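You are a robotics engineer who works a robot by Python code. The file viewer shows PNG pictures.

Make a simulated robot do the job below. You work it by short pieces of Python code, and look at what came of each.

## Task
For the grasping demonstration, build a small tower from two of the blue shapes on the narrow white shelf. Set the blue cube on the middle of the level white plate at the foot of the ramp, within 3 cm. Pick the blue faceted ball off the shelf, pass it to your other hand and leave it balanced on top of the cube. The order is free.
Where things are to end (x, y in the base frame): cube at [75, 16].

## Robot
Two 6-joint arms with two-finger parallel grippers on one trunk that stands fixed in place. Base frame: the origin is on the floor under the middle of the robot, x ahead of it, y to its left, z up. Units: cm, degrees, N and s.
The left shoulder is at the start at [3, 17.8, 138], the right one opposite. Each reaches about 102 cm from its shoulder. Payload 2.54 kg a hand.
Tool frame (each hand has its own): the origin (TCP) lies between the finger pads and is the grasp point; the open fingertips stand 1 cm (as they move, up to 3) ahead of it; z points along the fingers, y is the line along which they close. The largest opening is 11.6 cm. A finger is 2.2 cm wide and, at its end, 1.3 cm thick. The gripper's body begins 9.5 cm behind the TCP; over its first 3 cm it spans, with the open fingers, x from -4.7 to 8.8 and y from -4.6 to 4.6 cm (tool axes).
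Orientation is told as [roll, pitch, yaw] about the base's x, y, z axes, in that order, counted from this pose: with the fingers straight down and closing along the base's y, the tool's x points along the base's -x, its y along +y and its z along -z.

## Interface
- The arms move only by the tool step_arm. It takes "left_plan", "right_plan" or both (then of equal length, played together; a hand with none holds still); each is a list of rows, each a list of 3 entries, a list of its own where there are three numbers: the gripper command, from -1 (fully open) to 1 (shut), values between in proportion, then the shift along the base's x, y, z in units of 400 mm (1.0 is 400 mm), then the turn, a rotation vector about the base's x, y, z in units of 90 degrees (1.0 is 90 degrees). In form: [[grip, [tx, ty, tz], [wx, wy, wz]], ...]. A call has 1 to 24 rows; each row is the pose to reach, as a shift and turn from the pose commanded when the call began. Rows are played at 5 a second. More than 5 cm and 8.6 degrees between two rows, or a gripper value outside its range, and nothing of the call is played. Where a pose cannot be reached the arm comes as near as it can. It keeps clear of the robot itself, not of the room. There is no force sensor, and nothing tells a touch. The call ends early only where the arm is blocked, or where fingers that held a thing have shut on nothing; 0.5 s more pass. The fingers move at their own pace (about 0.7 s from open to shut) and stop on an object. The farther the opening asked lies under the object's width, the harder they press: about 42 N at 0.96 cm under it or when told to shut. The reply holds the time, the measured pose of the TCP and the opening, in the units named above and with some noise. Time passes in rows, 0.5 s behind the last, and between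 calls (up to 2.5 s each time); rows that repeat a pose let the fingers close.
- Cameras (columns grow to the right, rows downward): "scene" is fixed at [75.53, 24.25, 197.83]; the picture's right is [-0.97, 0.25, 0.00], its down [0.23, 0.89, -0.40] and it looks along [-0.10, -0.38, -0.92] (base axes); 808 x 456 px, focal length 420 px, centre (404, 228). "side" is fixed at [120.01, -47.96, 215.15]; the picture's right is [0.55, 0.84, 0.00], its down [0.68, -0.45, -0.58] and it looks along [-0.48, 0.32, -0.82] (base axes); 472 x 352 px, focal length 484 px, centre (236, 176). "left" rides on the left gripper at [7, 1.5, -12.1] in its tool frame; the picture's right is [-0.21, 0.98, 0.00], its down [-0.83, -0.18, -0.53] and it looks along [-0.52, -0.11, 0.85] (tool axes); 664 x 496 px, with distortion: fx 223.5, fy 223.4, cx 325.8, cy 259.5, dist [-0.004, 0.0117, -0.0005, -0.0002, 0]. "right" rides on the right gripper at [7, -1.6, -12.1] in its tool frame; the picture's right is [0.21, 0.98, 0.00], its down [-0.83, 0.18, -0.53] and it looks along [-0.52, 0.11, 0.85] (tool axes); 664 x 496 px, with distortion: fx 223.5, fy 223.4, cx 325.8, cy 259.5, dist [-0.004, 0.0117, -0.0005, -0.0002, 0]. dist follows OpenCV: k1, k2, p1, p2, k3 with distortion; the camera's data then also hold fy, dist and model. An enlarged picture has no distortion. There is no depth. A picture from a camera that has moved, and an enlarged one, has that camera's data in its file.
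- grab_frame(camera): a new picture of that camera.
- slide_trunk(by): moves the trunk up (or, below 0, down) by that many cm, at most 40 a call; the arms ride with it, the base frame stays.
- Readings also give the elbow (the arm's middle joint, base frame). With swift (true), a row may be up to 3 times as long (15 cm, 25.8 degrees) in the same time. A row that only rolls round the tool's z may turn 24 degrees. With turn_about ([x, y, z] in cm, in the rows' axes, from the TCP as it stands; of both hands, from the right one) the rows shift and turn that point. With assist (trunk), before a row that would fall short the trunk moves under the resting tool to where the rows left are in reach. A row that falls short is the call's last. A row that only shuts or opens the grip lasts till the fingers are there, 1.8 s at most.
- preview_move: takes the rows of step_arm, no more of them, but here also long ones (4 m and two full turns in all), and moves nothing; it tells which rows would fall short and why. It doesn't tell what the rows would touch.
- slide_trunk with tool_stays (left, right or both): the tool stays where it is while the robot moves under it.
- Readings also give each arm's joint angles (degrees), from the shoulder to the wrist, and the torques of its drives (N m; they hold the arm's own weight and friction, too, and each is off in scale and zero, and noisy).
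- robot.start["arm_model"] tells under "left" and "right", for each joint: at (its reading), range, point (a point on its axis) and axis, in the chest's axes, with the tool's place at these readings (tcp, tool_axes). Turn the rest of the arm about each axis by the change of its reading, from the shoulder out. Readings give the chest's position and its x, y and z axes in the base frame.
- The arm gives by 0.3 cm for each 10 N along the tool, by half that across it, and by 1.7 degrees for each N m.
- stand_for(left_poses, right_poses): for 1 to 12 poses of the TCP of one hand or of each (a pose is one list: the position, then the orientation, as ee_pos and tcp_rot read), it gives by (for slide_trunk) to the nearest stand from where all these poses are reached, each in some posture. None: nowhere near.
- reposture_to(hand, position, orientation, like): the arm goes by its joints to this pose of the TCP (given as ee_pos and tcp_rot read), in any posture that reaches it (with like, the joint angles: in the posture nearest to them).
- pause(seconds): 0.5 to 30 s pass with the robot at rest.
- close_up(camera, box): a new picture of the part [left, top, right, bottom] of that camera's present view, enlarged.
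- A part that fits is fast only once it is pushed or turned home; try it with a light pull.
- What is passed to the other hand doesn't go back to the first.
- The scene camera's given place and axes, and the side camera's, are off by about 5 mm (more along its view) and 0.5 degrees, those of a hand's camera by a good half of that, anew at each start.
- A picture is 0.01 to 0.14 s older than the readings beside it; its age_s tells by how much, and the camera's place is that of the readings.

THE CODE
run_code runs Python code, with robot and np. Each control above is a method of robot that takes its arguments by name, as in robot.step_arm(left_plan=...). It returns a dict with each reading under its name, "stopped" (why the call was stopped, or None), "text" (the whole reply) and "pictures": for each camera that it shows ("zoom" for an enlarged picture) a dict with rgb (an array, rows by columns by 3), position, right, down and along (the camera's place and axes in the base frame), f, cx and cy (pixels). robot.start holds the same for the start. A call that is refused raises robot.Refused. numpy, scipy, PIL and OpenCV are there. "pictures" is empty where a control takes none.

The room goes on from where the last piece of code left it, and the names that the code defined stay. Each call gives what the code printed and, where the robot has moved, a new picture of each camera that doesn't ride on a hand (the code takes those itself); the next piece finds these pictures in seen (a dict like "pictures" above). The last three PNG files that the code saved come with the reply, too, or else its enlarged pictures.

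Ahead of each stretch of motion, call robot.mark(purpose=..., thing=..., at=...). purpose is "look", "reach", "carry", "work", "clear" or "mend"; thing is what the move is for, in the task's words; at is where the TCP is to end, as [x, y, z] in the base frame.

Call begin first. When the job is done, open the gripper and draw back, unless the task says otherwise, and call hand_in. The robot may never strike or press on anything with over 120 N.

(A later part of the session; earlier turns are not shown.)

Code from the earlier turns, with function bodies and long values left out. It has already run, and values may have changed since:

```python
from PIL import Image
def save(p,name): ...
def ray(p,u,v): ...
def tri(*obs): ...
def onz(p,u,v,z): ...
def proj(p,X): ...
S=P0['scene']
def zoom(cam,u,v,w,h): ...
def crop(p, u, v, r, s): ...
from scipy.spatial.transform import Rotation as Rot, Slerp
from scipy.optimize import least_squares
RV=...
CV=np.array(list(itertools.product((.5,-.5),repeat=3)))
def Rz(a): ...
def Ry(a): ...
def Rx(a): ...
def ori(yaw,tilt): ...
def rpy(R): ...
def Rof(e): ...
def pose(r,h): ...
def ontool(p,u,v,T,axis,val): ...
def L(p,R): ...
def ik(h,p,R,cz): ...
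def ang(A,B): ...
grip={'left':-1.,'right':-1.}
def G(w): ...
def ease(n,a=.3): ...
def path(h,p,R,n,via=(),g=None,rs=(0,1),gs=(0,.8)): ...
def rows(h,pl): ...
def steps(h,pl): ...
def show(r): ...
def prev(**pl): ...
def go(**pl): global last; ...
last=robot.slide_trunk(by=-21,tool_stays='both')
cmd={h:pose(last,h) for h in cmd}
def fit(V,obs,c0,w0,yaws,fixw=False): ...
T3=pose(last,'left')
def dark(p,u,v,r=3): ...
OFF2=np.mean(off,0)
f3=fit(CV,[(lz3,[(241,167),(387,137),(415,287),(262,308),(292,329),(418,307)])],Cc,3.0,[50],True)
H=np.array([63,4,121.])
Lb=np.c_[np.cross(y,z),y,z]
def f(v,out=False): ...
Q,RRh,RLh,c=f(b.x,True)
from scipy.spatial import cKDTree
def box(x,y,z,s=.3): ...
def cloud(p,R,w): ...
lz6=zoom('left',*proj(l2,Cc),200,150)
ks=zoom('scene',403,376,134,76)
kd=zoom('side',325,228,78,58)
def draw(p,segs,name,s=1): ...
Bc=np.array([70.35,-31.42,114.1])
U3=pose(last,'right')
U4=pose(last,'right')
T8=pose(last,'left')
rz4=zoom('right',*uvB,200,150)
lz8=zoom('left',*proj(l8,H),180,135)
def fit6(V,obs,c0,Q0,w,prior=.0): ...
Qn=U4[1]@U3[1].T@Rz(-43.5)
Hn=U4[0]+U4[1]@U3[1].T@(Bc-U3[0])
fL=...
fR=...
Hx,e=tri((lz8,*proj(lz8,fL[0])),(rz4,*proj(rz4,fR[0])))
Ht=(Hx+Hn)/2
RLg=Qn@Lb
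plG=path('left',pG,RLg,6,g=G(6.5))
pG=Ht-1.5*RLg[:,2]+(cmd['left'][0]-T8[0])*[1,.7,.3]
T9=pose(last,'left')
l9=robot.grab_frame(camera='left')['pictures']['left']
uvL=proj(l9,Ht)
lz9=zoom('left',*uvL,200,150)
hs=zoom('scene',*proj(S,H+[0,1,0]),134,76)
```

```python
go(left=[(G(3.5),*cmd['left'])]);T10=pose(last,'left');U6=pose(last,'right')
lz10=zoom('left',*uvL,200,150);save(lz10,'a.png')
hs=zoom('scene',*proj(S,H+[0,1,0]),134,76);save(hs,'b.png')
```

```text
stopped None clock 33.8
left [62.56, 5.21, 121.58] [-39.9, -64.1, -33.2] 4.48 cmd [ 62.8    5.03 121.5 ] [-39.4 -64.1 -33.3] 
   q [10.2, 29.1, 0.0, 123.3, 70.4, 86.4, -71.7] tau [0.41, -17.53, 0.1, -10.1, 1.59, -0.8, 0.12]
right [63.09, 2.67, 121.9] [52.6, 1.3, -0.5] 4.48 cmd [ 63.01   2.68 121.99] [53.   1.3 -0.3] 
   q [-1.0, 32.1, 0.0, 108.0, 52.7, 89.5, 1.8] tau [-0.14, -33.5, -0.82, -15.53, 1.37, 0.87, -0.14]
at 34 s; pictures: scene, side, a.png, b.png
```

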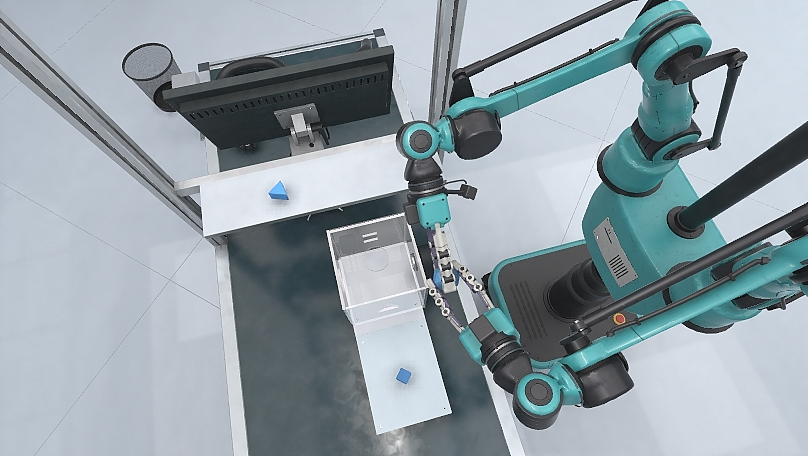

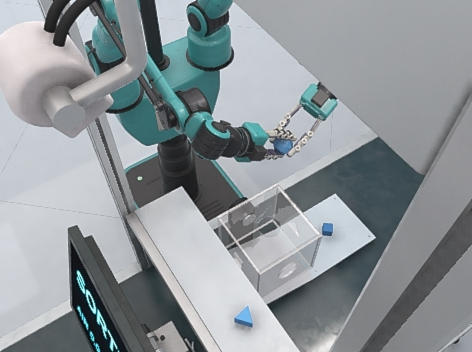

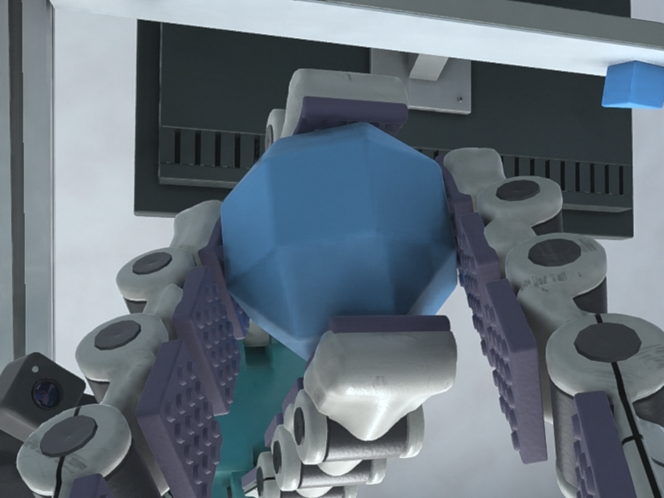

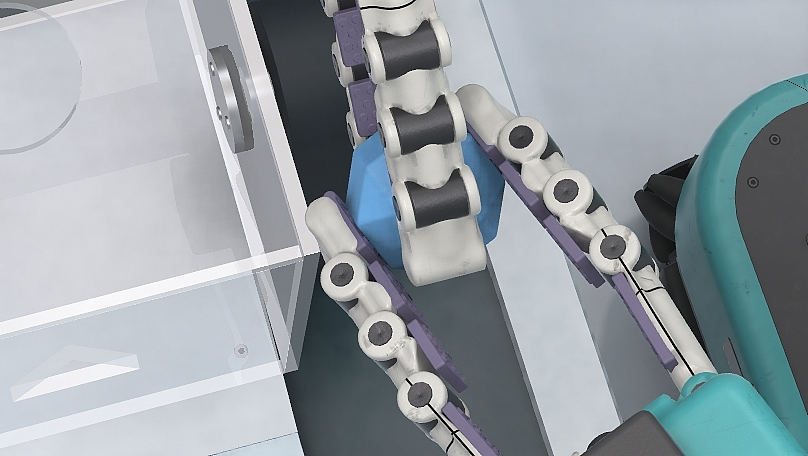

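```python
pR=cmd['right'][0]-9*RRh[:,2]
robot.mark(purpose='clear',thing='blue faceted ball',at=[float(x) for x in pR])
grip['right']=G(7.0)
pl=[(G(7.0),*cmd['right'])]+path('right',pR,RRh,5)
go(right=pl);T11=pose(last,'left')
lz11=zoom('left',*uvL,200,150);save(lz11,'a.png')
lzb=zoom('left',*uvL,120,90);save(lzb,'b.png')
hs2=zoom('scene',*proj(S,H),134,76);hc=crop(hs2,*proj(hs2,H-[.6,0,0]),110,4);save(hc,'c.png')
```

```text
stopped None clock 35.9
left [62.72, 5.11, 121.7] [-39.8, -64.1, -33.2] 4.48 cmd [ 62.8    5.03 121.5 ] [-39.4 -64.1 -33.3] 
   q [10.2, 29.2, 0.0, 123.3, 70.4, 86.2, -71.6] tau [-0.57, -19.42, -0.02, -10.07, 1.74, 0.13, 0.01]
right [62.96, -4.5, 127.62] [53.1, 1.3, -0.6] 7.05 cmd [ 63.09  -4.51 127.4 ] [53.   1.3 -0.3] 
   q [6.0, 30.1, 0.0, 99.2, 52.9, 95.0, -2.5] tau [0.6, -30.57, -0.6, -15.92, 1.04, 0.12, -0.15]
at 36 s; pictures: scene, side, a.png, b.png, c.png
```

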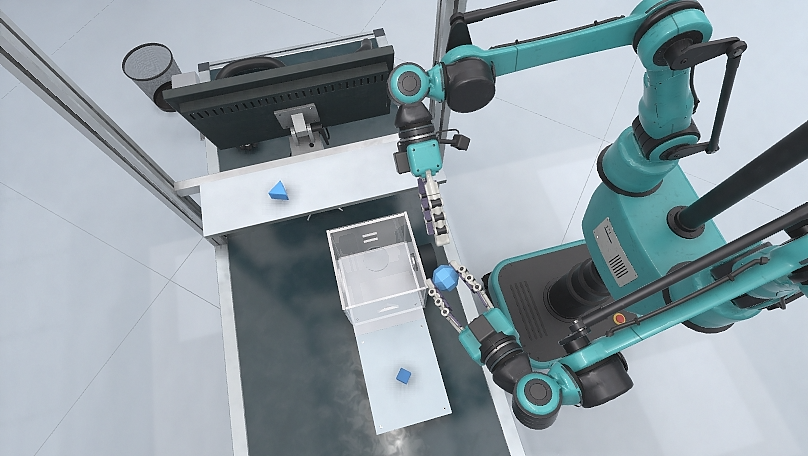

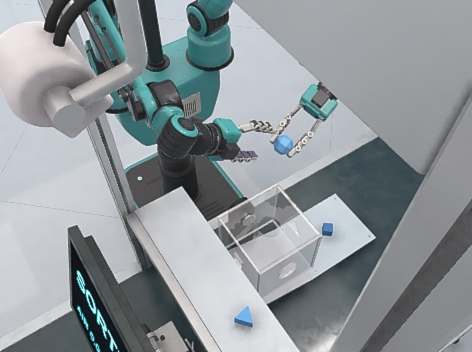

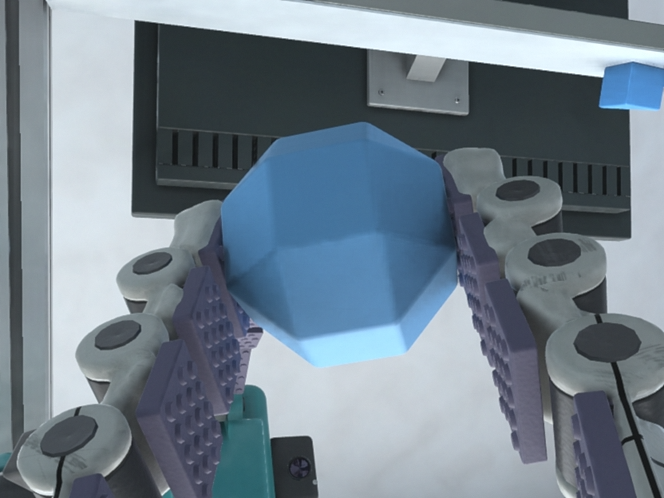

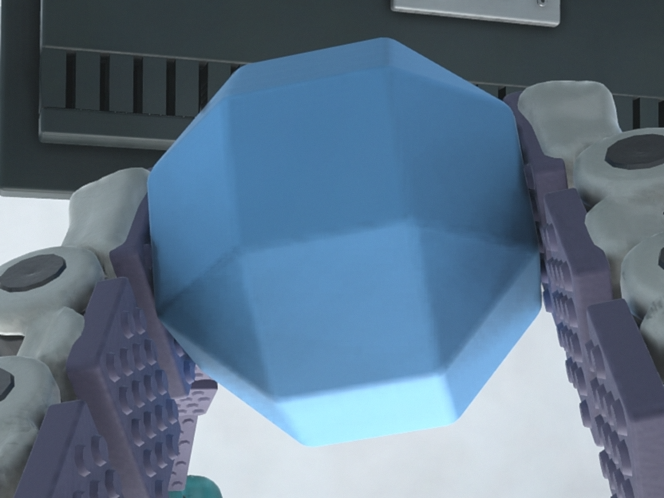

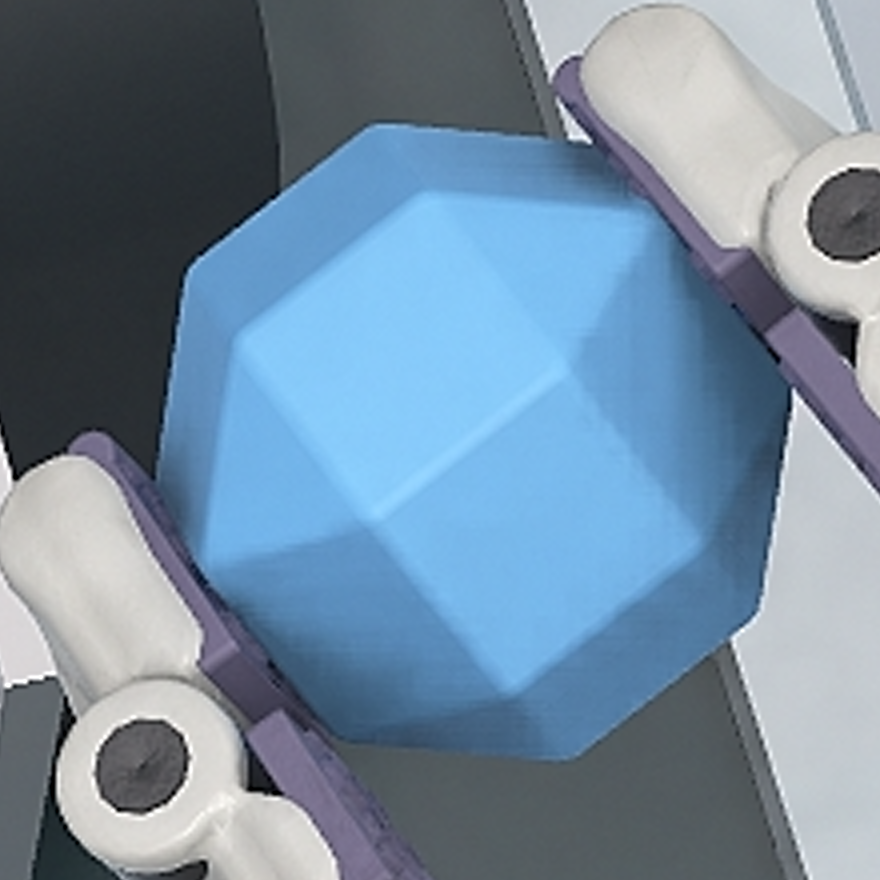

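```python
oL=(lzb,[(240,65),(386,36),(514,107),(542,246),(542,305),(457,425),(305,447),(156,313),(147,178),(231,99),(390,67),(413,217),(244,248),(277,403),(443,376)])
oS=(hc,[(372,122),(425,190),(238,340),(376,520),(566,370),(702,545),(512,696),(572,762),(760,613),(187,268),(203,568),(655,208)])
for w in (4.48,4.55):
    f_=fit6(RV,[oL],Ht,Qn,w);bt=T11[1].T@(f_[0]-T11[0]);print(w,f_[0],f_[2:],bt)
fS=fit6(RV,[oS],Ht-[.6,0,0],Qn,4.52);print(fS[0],fS[2:])
for Qx in (Qn,f_[1],fS[1]):
    M=ori(-40.4,35)@T11[1].T@Qx;print(M[2].round(3))
f6=fit(CV,[(lz6,[(237,160),(383,129),(411,278),(258,300),(289,322),(414,299)])],[75,15.7,82.9],3.0,[50],True);print('cube',f6)
kc=crop(ks,404,228,70,6);save(kc,'a.png')
```

```text
4.48 [ 63.23   3.54 120.89] (array([ 1.7, -0.3, -1.6]), 0.021) [0.16672947 0.17245931 1.8230631 ]
4.55 [ 63.3    3.32 120.92] (array([ 1.7, -0.3, -1.6]), 0.021) [0.06153888 0.1551798  2.03003256]
[ 62.14   4.03 120.85] (array([ 1.7, -0.3,  0.5]), 0.012)
[ 0.005  1.    -0.001]
[ 0.006  0.999 -0.034]
[ 0.026  0.999 -0.024]
cube (array([74.9 , 15.77, 82.9 , 49.17,  3.  ]), 0.036)
at 36 s; pictures: a.png
```

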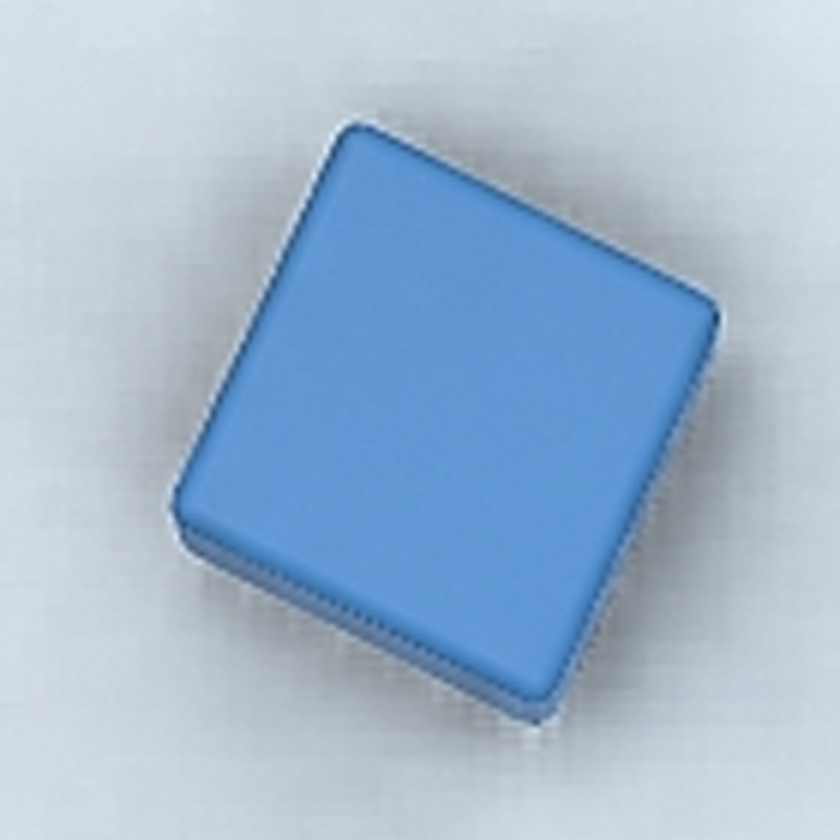

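```python
Qm=Rot.from_matrix([f_[1],fS[1]]).mean().as_matrix();Qt=T11[1].T@Qm
ts=np.arange(30,40,.1);tb=ts[np.argmax([(ori(-40.6,t)@Qt)[2,1] for t in ts])];RP=ori(-40.6,tb);print(tb,(RP@Qt)[2])
bt=np.array([.25,.1,1.6]);Bt=np.array([74.85,15.8,86.65])
pT=Bt-RP@bt+[.25,-.1,0]
pl=path('left',pT+[0,0,2.5],RP,14,via=[cmd['left'][0]+[3,11,-3],pT+[0,1,20]],rs=(.05,.85));prev(left=pl)
cR=cKDTree(cloud(*cmd['right'],7));bx=cKDTree(np.r_[box((64,84.5),(-18,2),(88,109),.7),box((57,64),(-13,-3),(80,104),.7)])
gaps=[]
for g_,q,R in pl:
    c_=np.r_[cloud(q,R,4.5),q+R@bt+RV*4.5];gaps.append((cR.query(c_)[0].min().round(1),bx.query(c_)[0].min().round(1)))
gaps=np.array(gaps);print(gaps.T)
assert gaps[:,0].min()>3 and gaps[:,1].min()>5
robot.mark(purpose='carry',thing='blue faceted ball',at=[float(x) for x in pT])
go(left=pl);T12=pose(last,'left')
lz12=zoom('left',uvL[0],uvL[1]-45,240,180);save(lz12,'a.png')
ks2=zoom('scene',403,376,134,76);kc2=crop(ks2,404,228,70,6);save(kc2,'b.png')
kd2=zoom('side',325,228,78,58);kdc2=crop(kd2,250,140,150,3);save(kdc2,'c.png')
```

```text
36.700000000000095 [1.61726673e-02 9.99869061e-01 5.52843618e-04]
{'left': (np.float64(3.9), np.float64(5.53))}
every row is in reach
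[[ 5.6  6.8  8.7 11.4 14.7 17.3 18.7 20.4 21.5 21.8 23.  24.4 25.2 25.4]
 [ 9.4  9.2  9.1  9.2  9.   8.7  8.9  9.4  9.7  9.8  9.7  9.6  9.6  9.5]]
stopped None clock 39.2
left [74.4, 16.22, 90.62] [0.2, -36.8, -40.7] 4.48 cmd [74.46 16.12 90.58] [  0.  -36.7 -40.6] 
   q [7.5, 57.6, 0.0, 141.5, 29.0, 66.1, -54.5] tau [-0.5, -25.32, -0.29, -8.9, 0.88, -0.47, 0.08]
right [62.96, -4.48, 127.62] [53.1, 1.3, -0.6] 7.05 cmd [ 63.09  -4.51 127.4 ] [53.   1.3 -0.3] 
   q [6.0, 30.1, 0.0, 99.2, 52.9, 95.0, -2.5] tau [0.23, -30.41, -0.59, -15.7, 1.02, 0.07, -0.12]
at 39 s; pictures: scene, side, a.png, b.png, c.png
```

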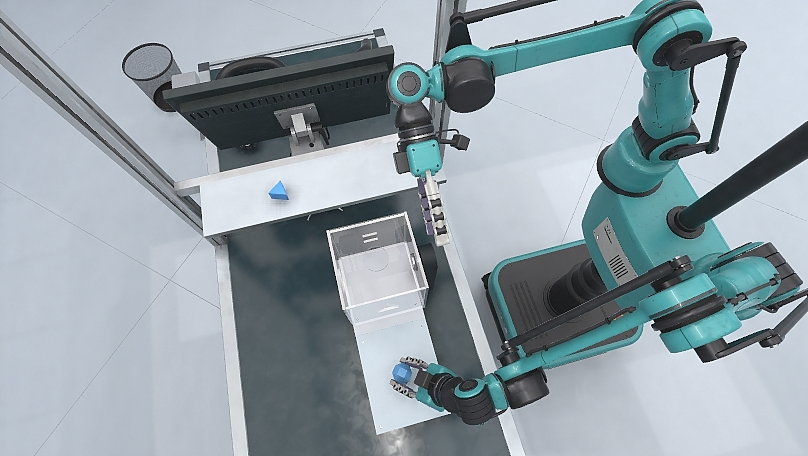

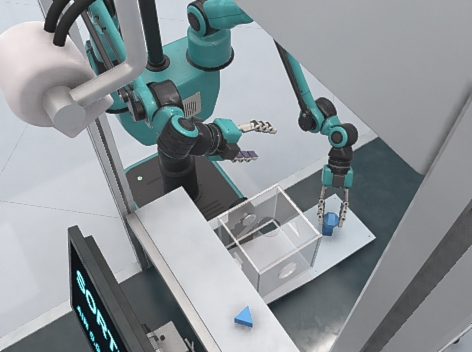

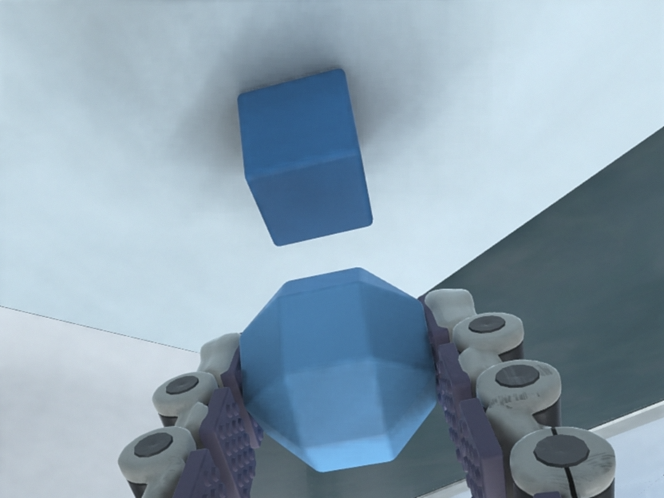

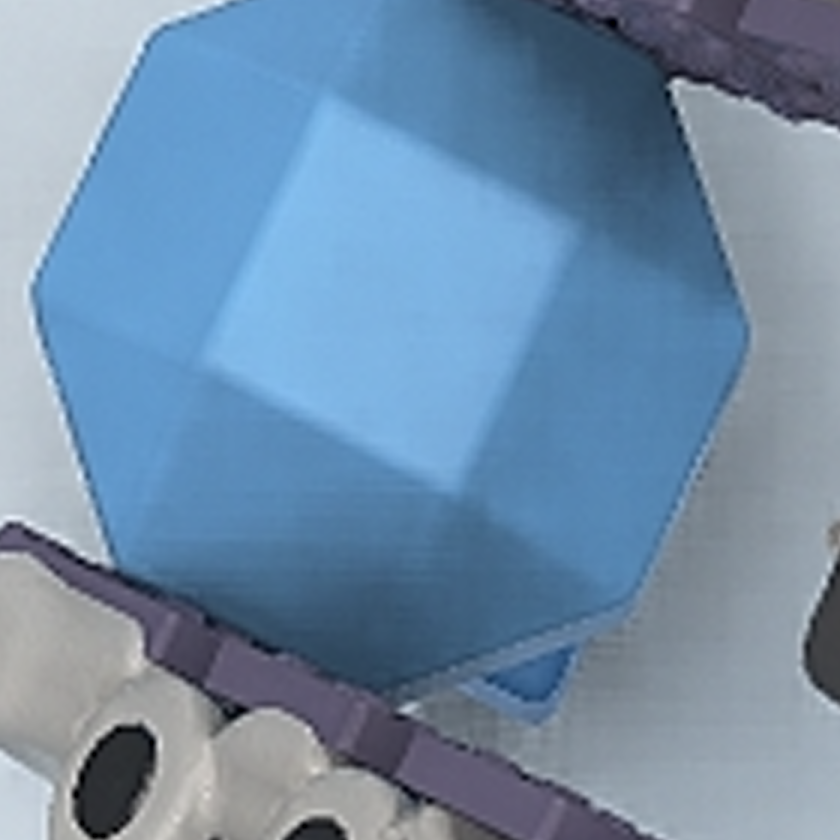

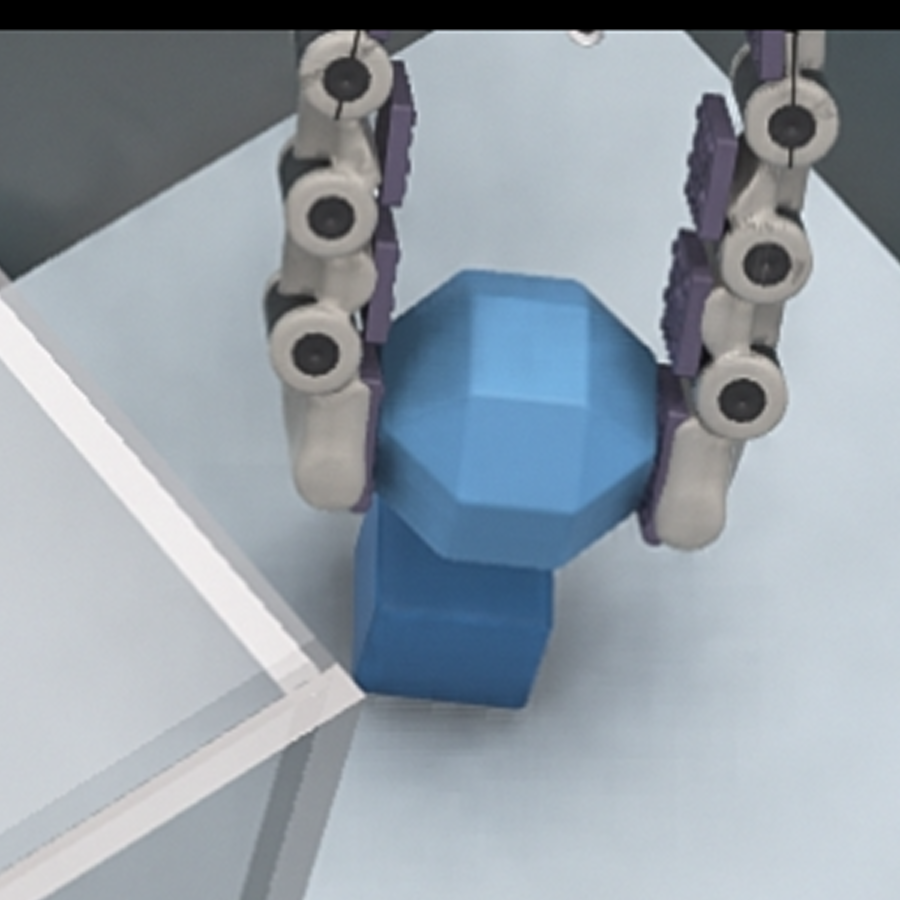

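```python
Cq=np.array([74.9,15.77,82.9]);Bq=T12[0]+T12[1]@bt;Qq=T12[1]@Qt
kdc=crop(kd,236,176,150,3)
cS=fit(CV,[(kc,[(350,111),(729,309),(545,714),(162,513),(543,734),(176,550)])],Cq-OFF2,3.0,[50],True)
cD=fit(CV,[(kdc,[(423,350),(600,371),(594,521),(418,499),(568,603),(396,437)])],Cq-OFF2,3.0,[50],True)
cL=fit(CV,[(lz12,[(236,95),(344,67),(360,151),(245,179),(276,247),(374,224)])],Cq,3.0,[50],True)
bS=fit6(RV,[(kc2,[(328,90),(583,228),(458,497),(201,362),(153,30),(29,295),(752,335),(630,602),(117,568)])],Bq-OFF2,Qq,4.48)
bD=fit6(RV,[(kdc2,[(472,295),(590,309),(586,409),(468,396),(453,502),(570,514),(555,571),(440,557),(464,268),(580,281),(381,422),(654,455)])],Bq-OFF2,Qq,4.48)
bL=fit6(RV,[(lz12,[(286,281),(359,267),(423,302),(395,461),(319,473),(244,405),(240,338),(281,298),(361,283),(373,358),(288,373)])],Bq,Qq,4.48)
print(cS,cD,cL)
for b_ in (bS,bD,bL):print(b_[0],b_[2:],b_[1][2].round(3))
def rel(items):
    obs=[]
    for p,c_,b_ in items:
        o=np.array(p['position']);d=(c_-o)/np.linalg.norm(c_-o);sh=(Cq-o)-d*((Cq-o)@d)
        q=dict(p);uv=proj(p,b_);q['position']=o+sh;obs.append((q,*uv))
    X,e=tri(*obs);return (X-Cq).round(2),e
iS=(kc2,cS[0][:3],bS[0]);iD=(kdc2,cD[0][:3],bD[0]);iL=(lz12,cL[0][:3],bL[0])
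print(rel([iS,iD,iL]),rel([iS,iD]),rel([iS,iL]),rel([iD,iL]),bL[0]-cL[0][:3],Bq-Cq)
```

```text
(array([73.62, 16.59, 83.18, 49.7 ,  3.  ]), 0.022) (array([73.58, 17.07, 81.14, 49.15,  3.  ]), 0.026) (array([74.97, 15.49, 82.58, 49.73,  3.  ]), 0.03)
[73.66 16.21 94.96] (array([ 89.3, -78.8,   1.3]), 0.119) [ 0.864 -0.502  0.022]
[74.37 16.07 88.98] (array([ 0.9,  0.8, -0.8]), 0.024) [ 0.022  1.    -0.018]
[75.02 15.47 89.3 ] (array([-0.2,  0.8, -1.2]), 0.021) [ 0.008  1.    -0.005]
(array([ 0.2 , -0.49,  6.43]), [0.4, 0.19, 0.22]) (array([ 0.18, -0.63,  6.75]), [0.28, 0.28]) (array([ 0.16, -0.58,  6.37]), [0.31, 0.31]) (array([ 0.3 , -0.31,  6.39]), [0.01, 0.01]) [ 0.05 -0.02  6.72] [0.14354758 0.03573052 6.28936122]
at 39 s; pictures: none, as the robot has not moved
```

```python
bS=fit6(RV,[(kc2,[(328,90),(583,228),(458,497),(201,362),(153,30),(29,295),(752,335),(630,602)])],onz(kc2,393,315,89.3),Qq,4.48,prior=.3)
print(bS[0],bS[2:],bS[1][2].round(3))
iS=(kc2,cS[0][:3],bS[0])
print(rel([iS,iD,iL]),rel([iS,iD]),rel([iS,iL]),rel([iD,iL]))
```

```text
[73.96 16.37 91.7 ] (array([-2.2,  0.3, -0.2]), 0.014) [-0.014  1.     0.024]
(array([ 0.31, -0.34,  6.39]), [0.04, 0.02, 0.03]) (array([ 0.32, -0.37,  6.47]), [0.01, 0.01]) (array([ 0.33, -0.36,  6.37]), [0.03, 0.03]) (array([ 0.3 , -0.31,  6.39]), [0.01, 0.01])
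at 39 s; pictures: none, as the robot has not moved
```

```python
pT=cmd['left'][0]+[-.25,.32,-2.72]
robot.mark(purpose='carry',thing='blue faceted ball',at=[float(x) for x in pT])
go(left=path('left',pT,ori(-40.6,36.5),5));T13=pose(last,'left')
print('ball-cube by readings',(np.array([.31,-.34,6.39])+T13[0]+T13[1]@bt-T12[0]-T12[1]@bt).round(2))
lz13=zoom('left',uvL[0],uvL[1]-45,240,180);save(lz13,'a.png')
kd3=zoom('side',325,228,78,58);kdc3=crop(kd3,250,140,150,3);save(kdc3,'b.png')
```

```text
stopped None clock 40.6
left [73.98, 16.66, 88.12] [0.2, -36.8, -40.7] 4.48 cmd [74.21 16.44 87.86] [ -0.  -36.5 -40.6] 
   q [7.9, 60.8, 0.0, 144.3, 29.3, 66.4, -54.9] tau [0.3, -24.24, 0.04, -7.53, 0.7, -0.2, -0.01]
right [62.94, -4.47, 127.63] [53.1, 1.3, -0.6] 7.05 cmd [ 63.09  -4.51 127.4 ] [53.   1.3 -0.3] 
   q [6.0, 30.1, 0.0, 99.2, 52.9, 95.0, -2.5] tau [0.18, -30.49, -0.5, -15.5, 1.02, 0.07, -0.11]
ball-cube by readings [-0.11  0.1   3.89]
at 41 s; pictures: scene, side, a.png, b.png
```

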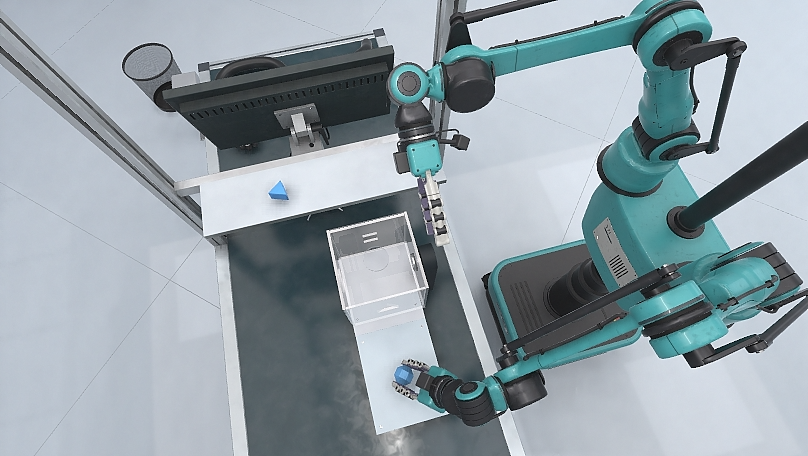

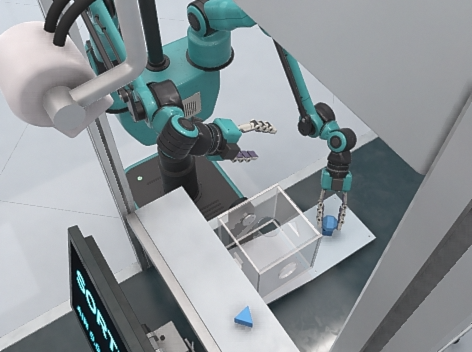

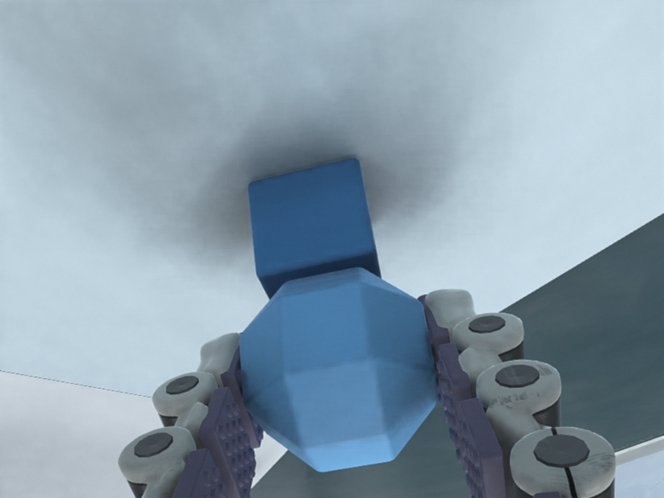

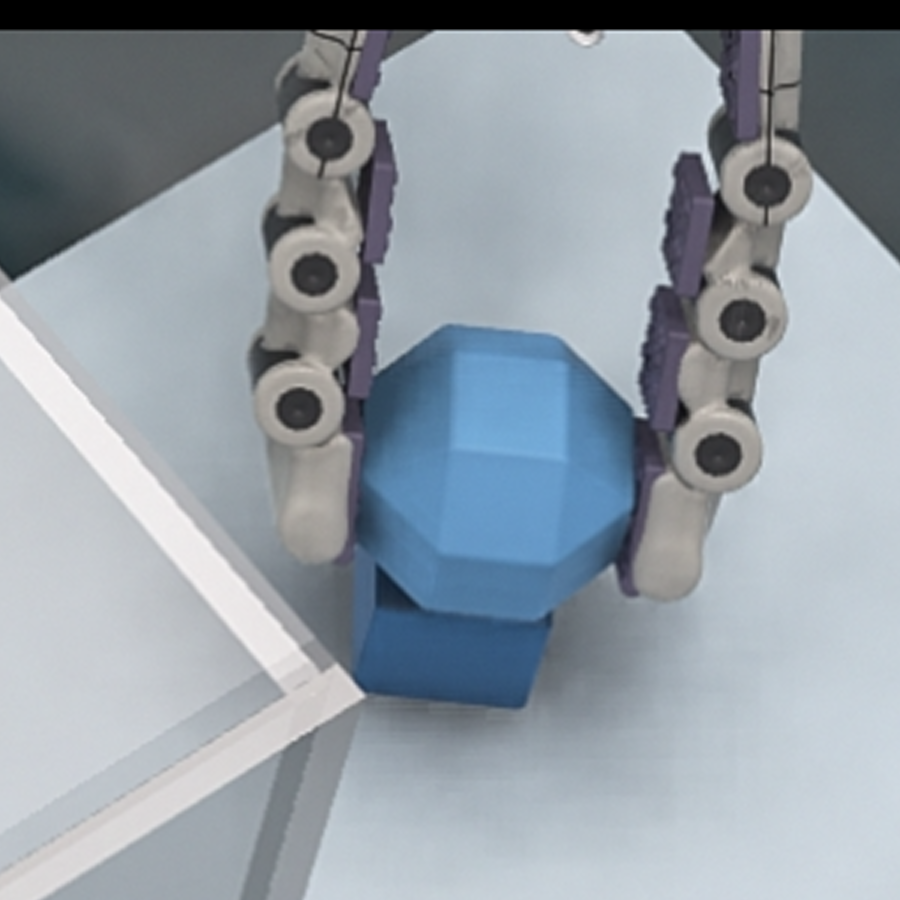

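```python
cL2=fit(CV,[(lz13,[(247,183),(358,156),(376,250),(257,277)])],Cq,3.0,[50],True)
Bq2=T13[0]+T13[1]@bt;Qq2=T13[1]@Qt
bL2=fit6(RV,[(lz13,[(286,281),(359,267),(423,302),(395,461),(319,473),(244,405),(240,338),(281,298),(361,283),(373,358),(288,373)])],Bq2,Qq2,4.48)
bD2=fit6(RV,[(kdc3,[(453,350),(569,363),(565,462),(449,450),(436,555),(551,566),(538,622),(423,608),(446,323),(560,336),(364,475),(633,508)])],bD[0]+Bq2-Bq,Qq2,4.48)
print(cL2,bL2[2:],bD2[2:],rel([(kdc3,cD[0][:3],bD2[0]),(lz13,cL2[0][:3],bL2[0])]))
lzc=zoom('left',uvL[0]-5,uvL[1]-38,111,83)
im=np.clip((np.asarray(lzc['rgb']).astype(float)/255)**.6*255,0,255).astype(np.uint8);Image.fromarray(im).save('a.png')
r=robot.grab_frame(camera='left');print(r['text'])
```

```text
(array([74.8 , 15.83, 82.71, 49.88,  3.  ]), 0.008) (array([-0.3,  0.7, -1.1]), 0.021) (array([ 1.1,  0.3, -0.7]), 0.024) (array([-0.03,  0.09,  3.78]), [0.01, 0.01])
taken
at 41 s; pictures: a.png
```

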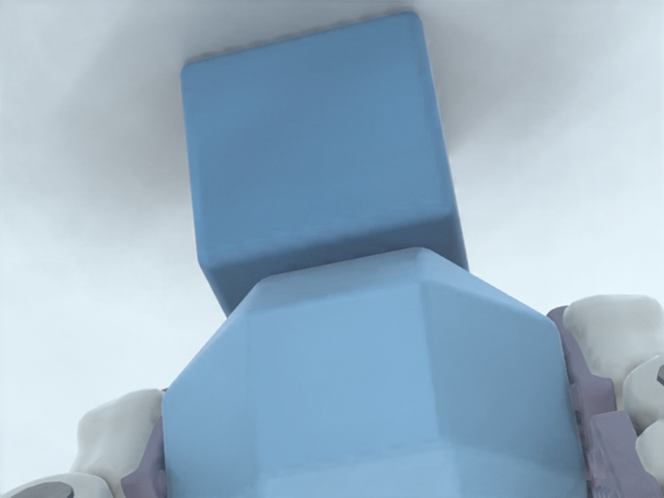

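```python
pE=cmd['left'][0]-13*cmd['left'][1][:,2]+[0,0,2]
robot.mark(purpose='clear',thing='blue faceted ball',at=[float(x) for x in pE])
grip['left']=G(7.5)
pl=[(G(7.5),*cmd['left'])]+path('left',pE,cmd['left'][1],7,g=-1)
go(left=pl)
l14=robot.grab_frame(camera='left')['pictures']['left']
lz14=zoom('left',*proj(l14,Cq+[0,0,2.3]),140,105);save(lz14,'a.png')
ps3=zoom('scene',405,372,250,141);save(ps3,'b.png')
kd4=zoom('side',325,228,78,58);kdc4=crop(kd4,250,140,150,3);save(kdc4,'c.png')
```

```text
stopped None clock 43.2
left [68.27, 21.76, 100.35] [0.0, -36.6, -40.6] 11.6 cmd [ 68.34  21.47 100.31] [ -0.  -36.5 -40.6] 
   q [14.0, 40.5, 0.0, 136.5, 31.3, 69.6, -60.4] tau [0.01, -22.13, -0.12, -9.33, 1.01, -0.35, 0.01]
right [62.98, -4.46, 127.61] [53.1, 1.3, -0.6] 7.05 cmd [ 63.09  -4.51 127.4 ] [53.   1.3 -0.3] 
   q [6.0, 30.2, 0.0, 99.2, 53.0, 95.0, -2.5] tau [0.18, -32.06, -0.56, -15.99, 0.95, 0.03, -0.13]
at 43 s; pictures: scene, side, a.png, b.png, c.png
```

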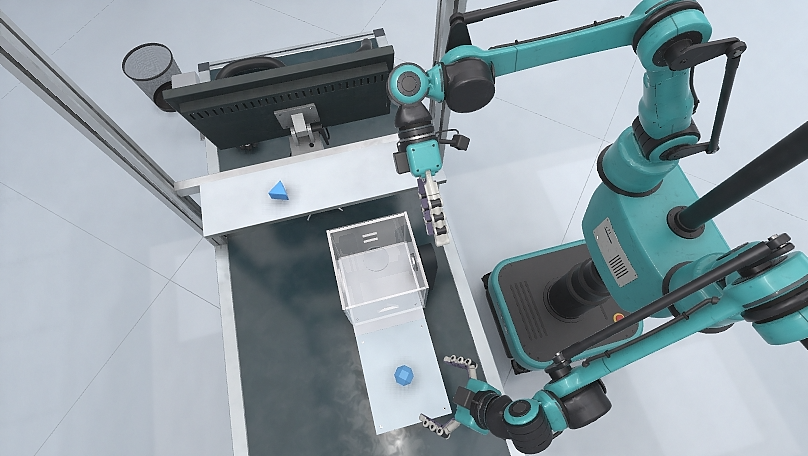

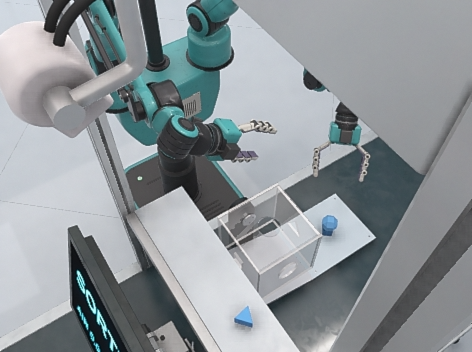

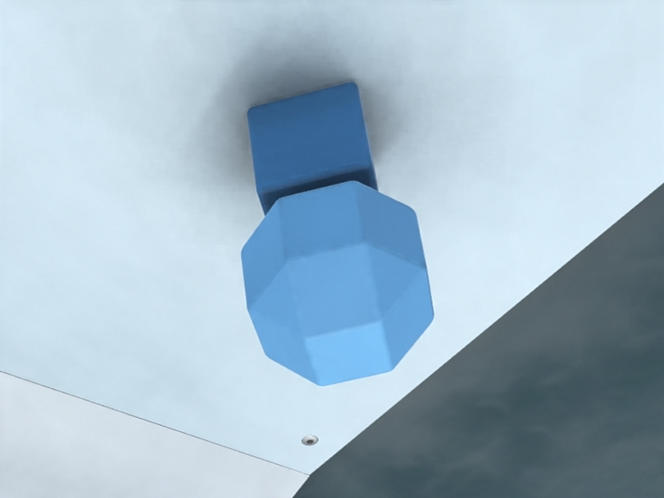

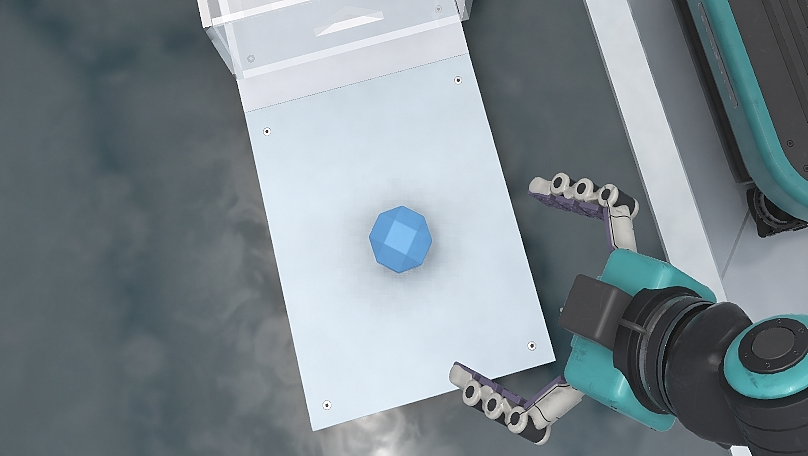

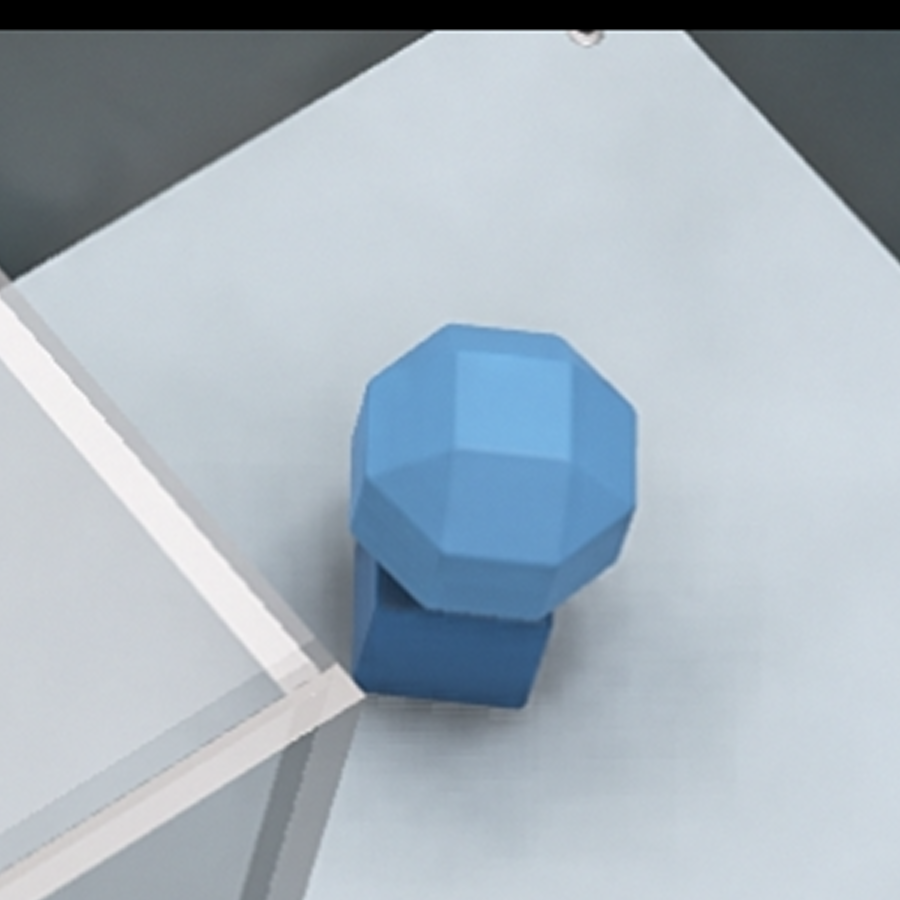

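Request:
hand_in()

```text
Handed in.
```

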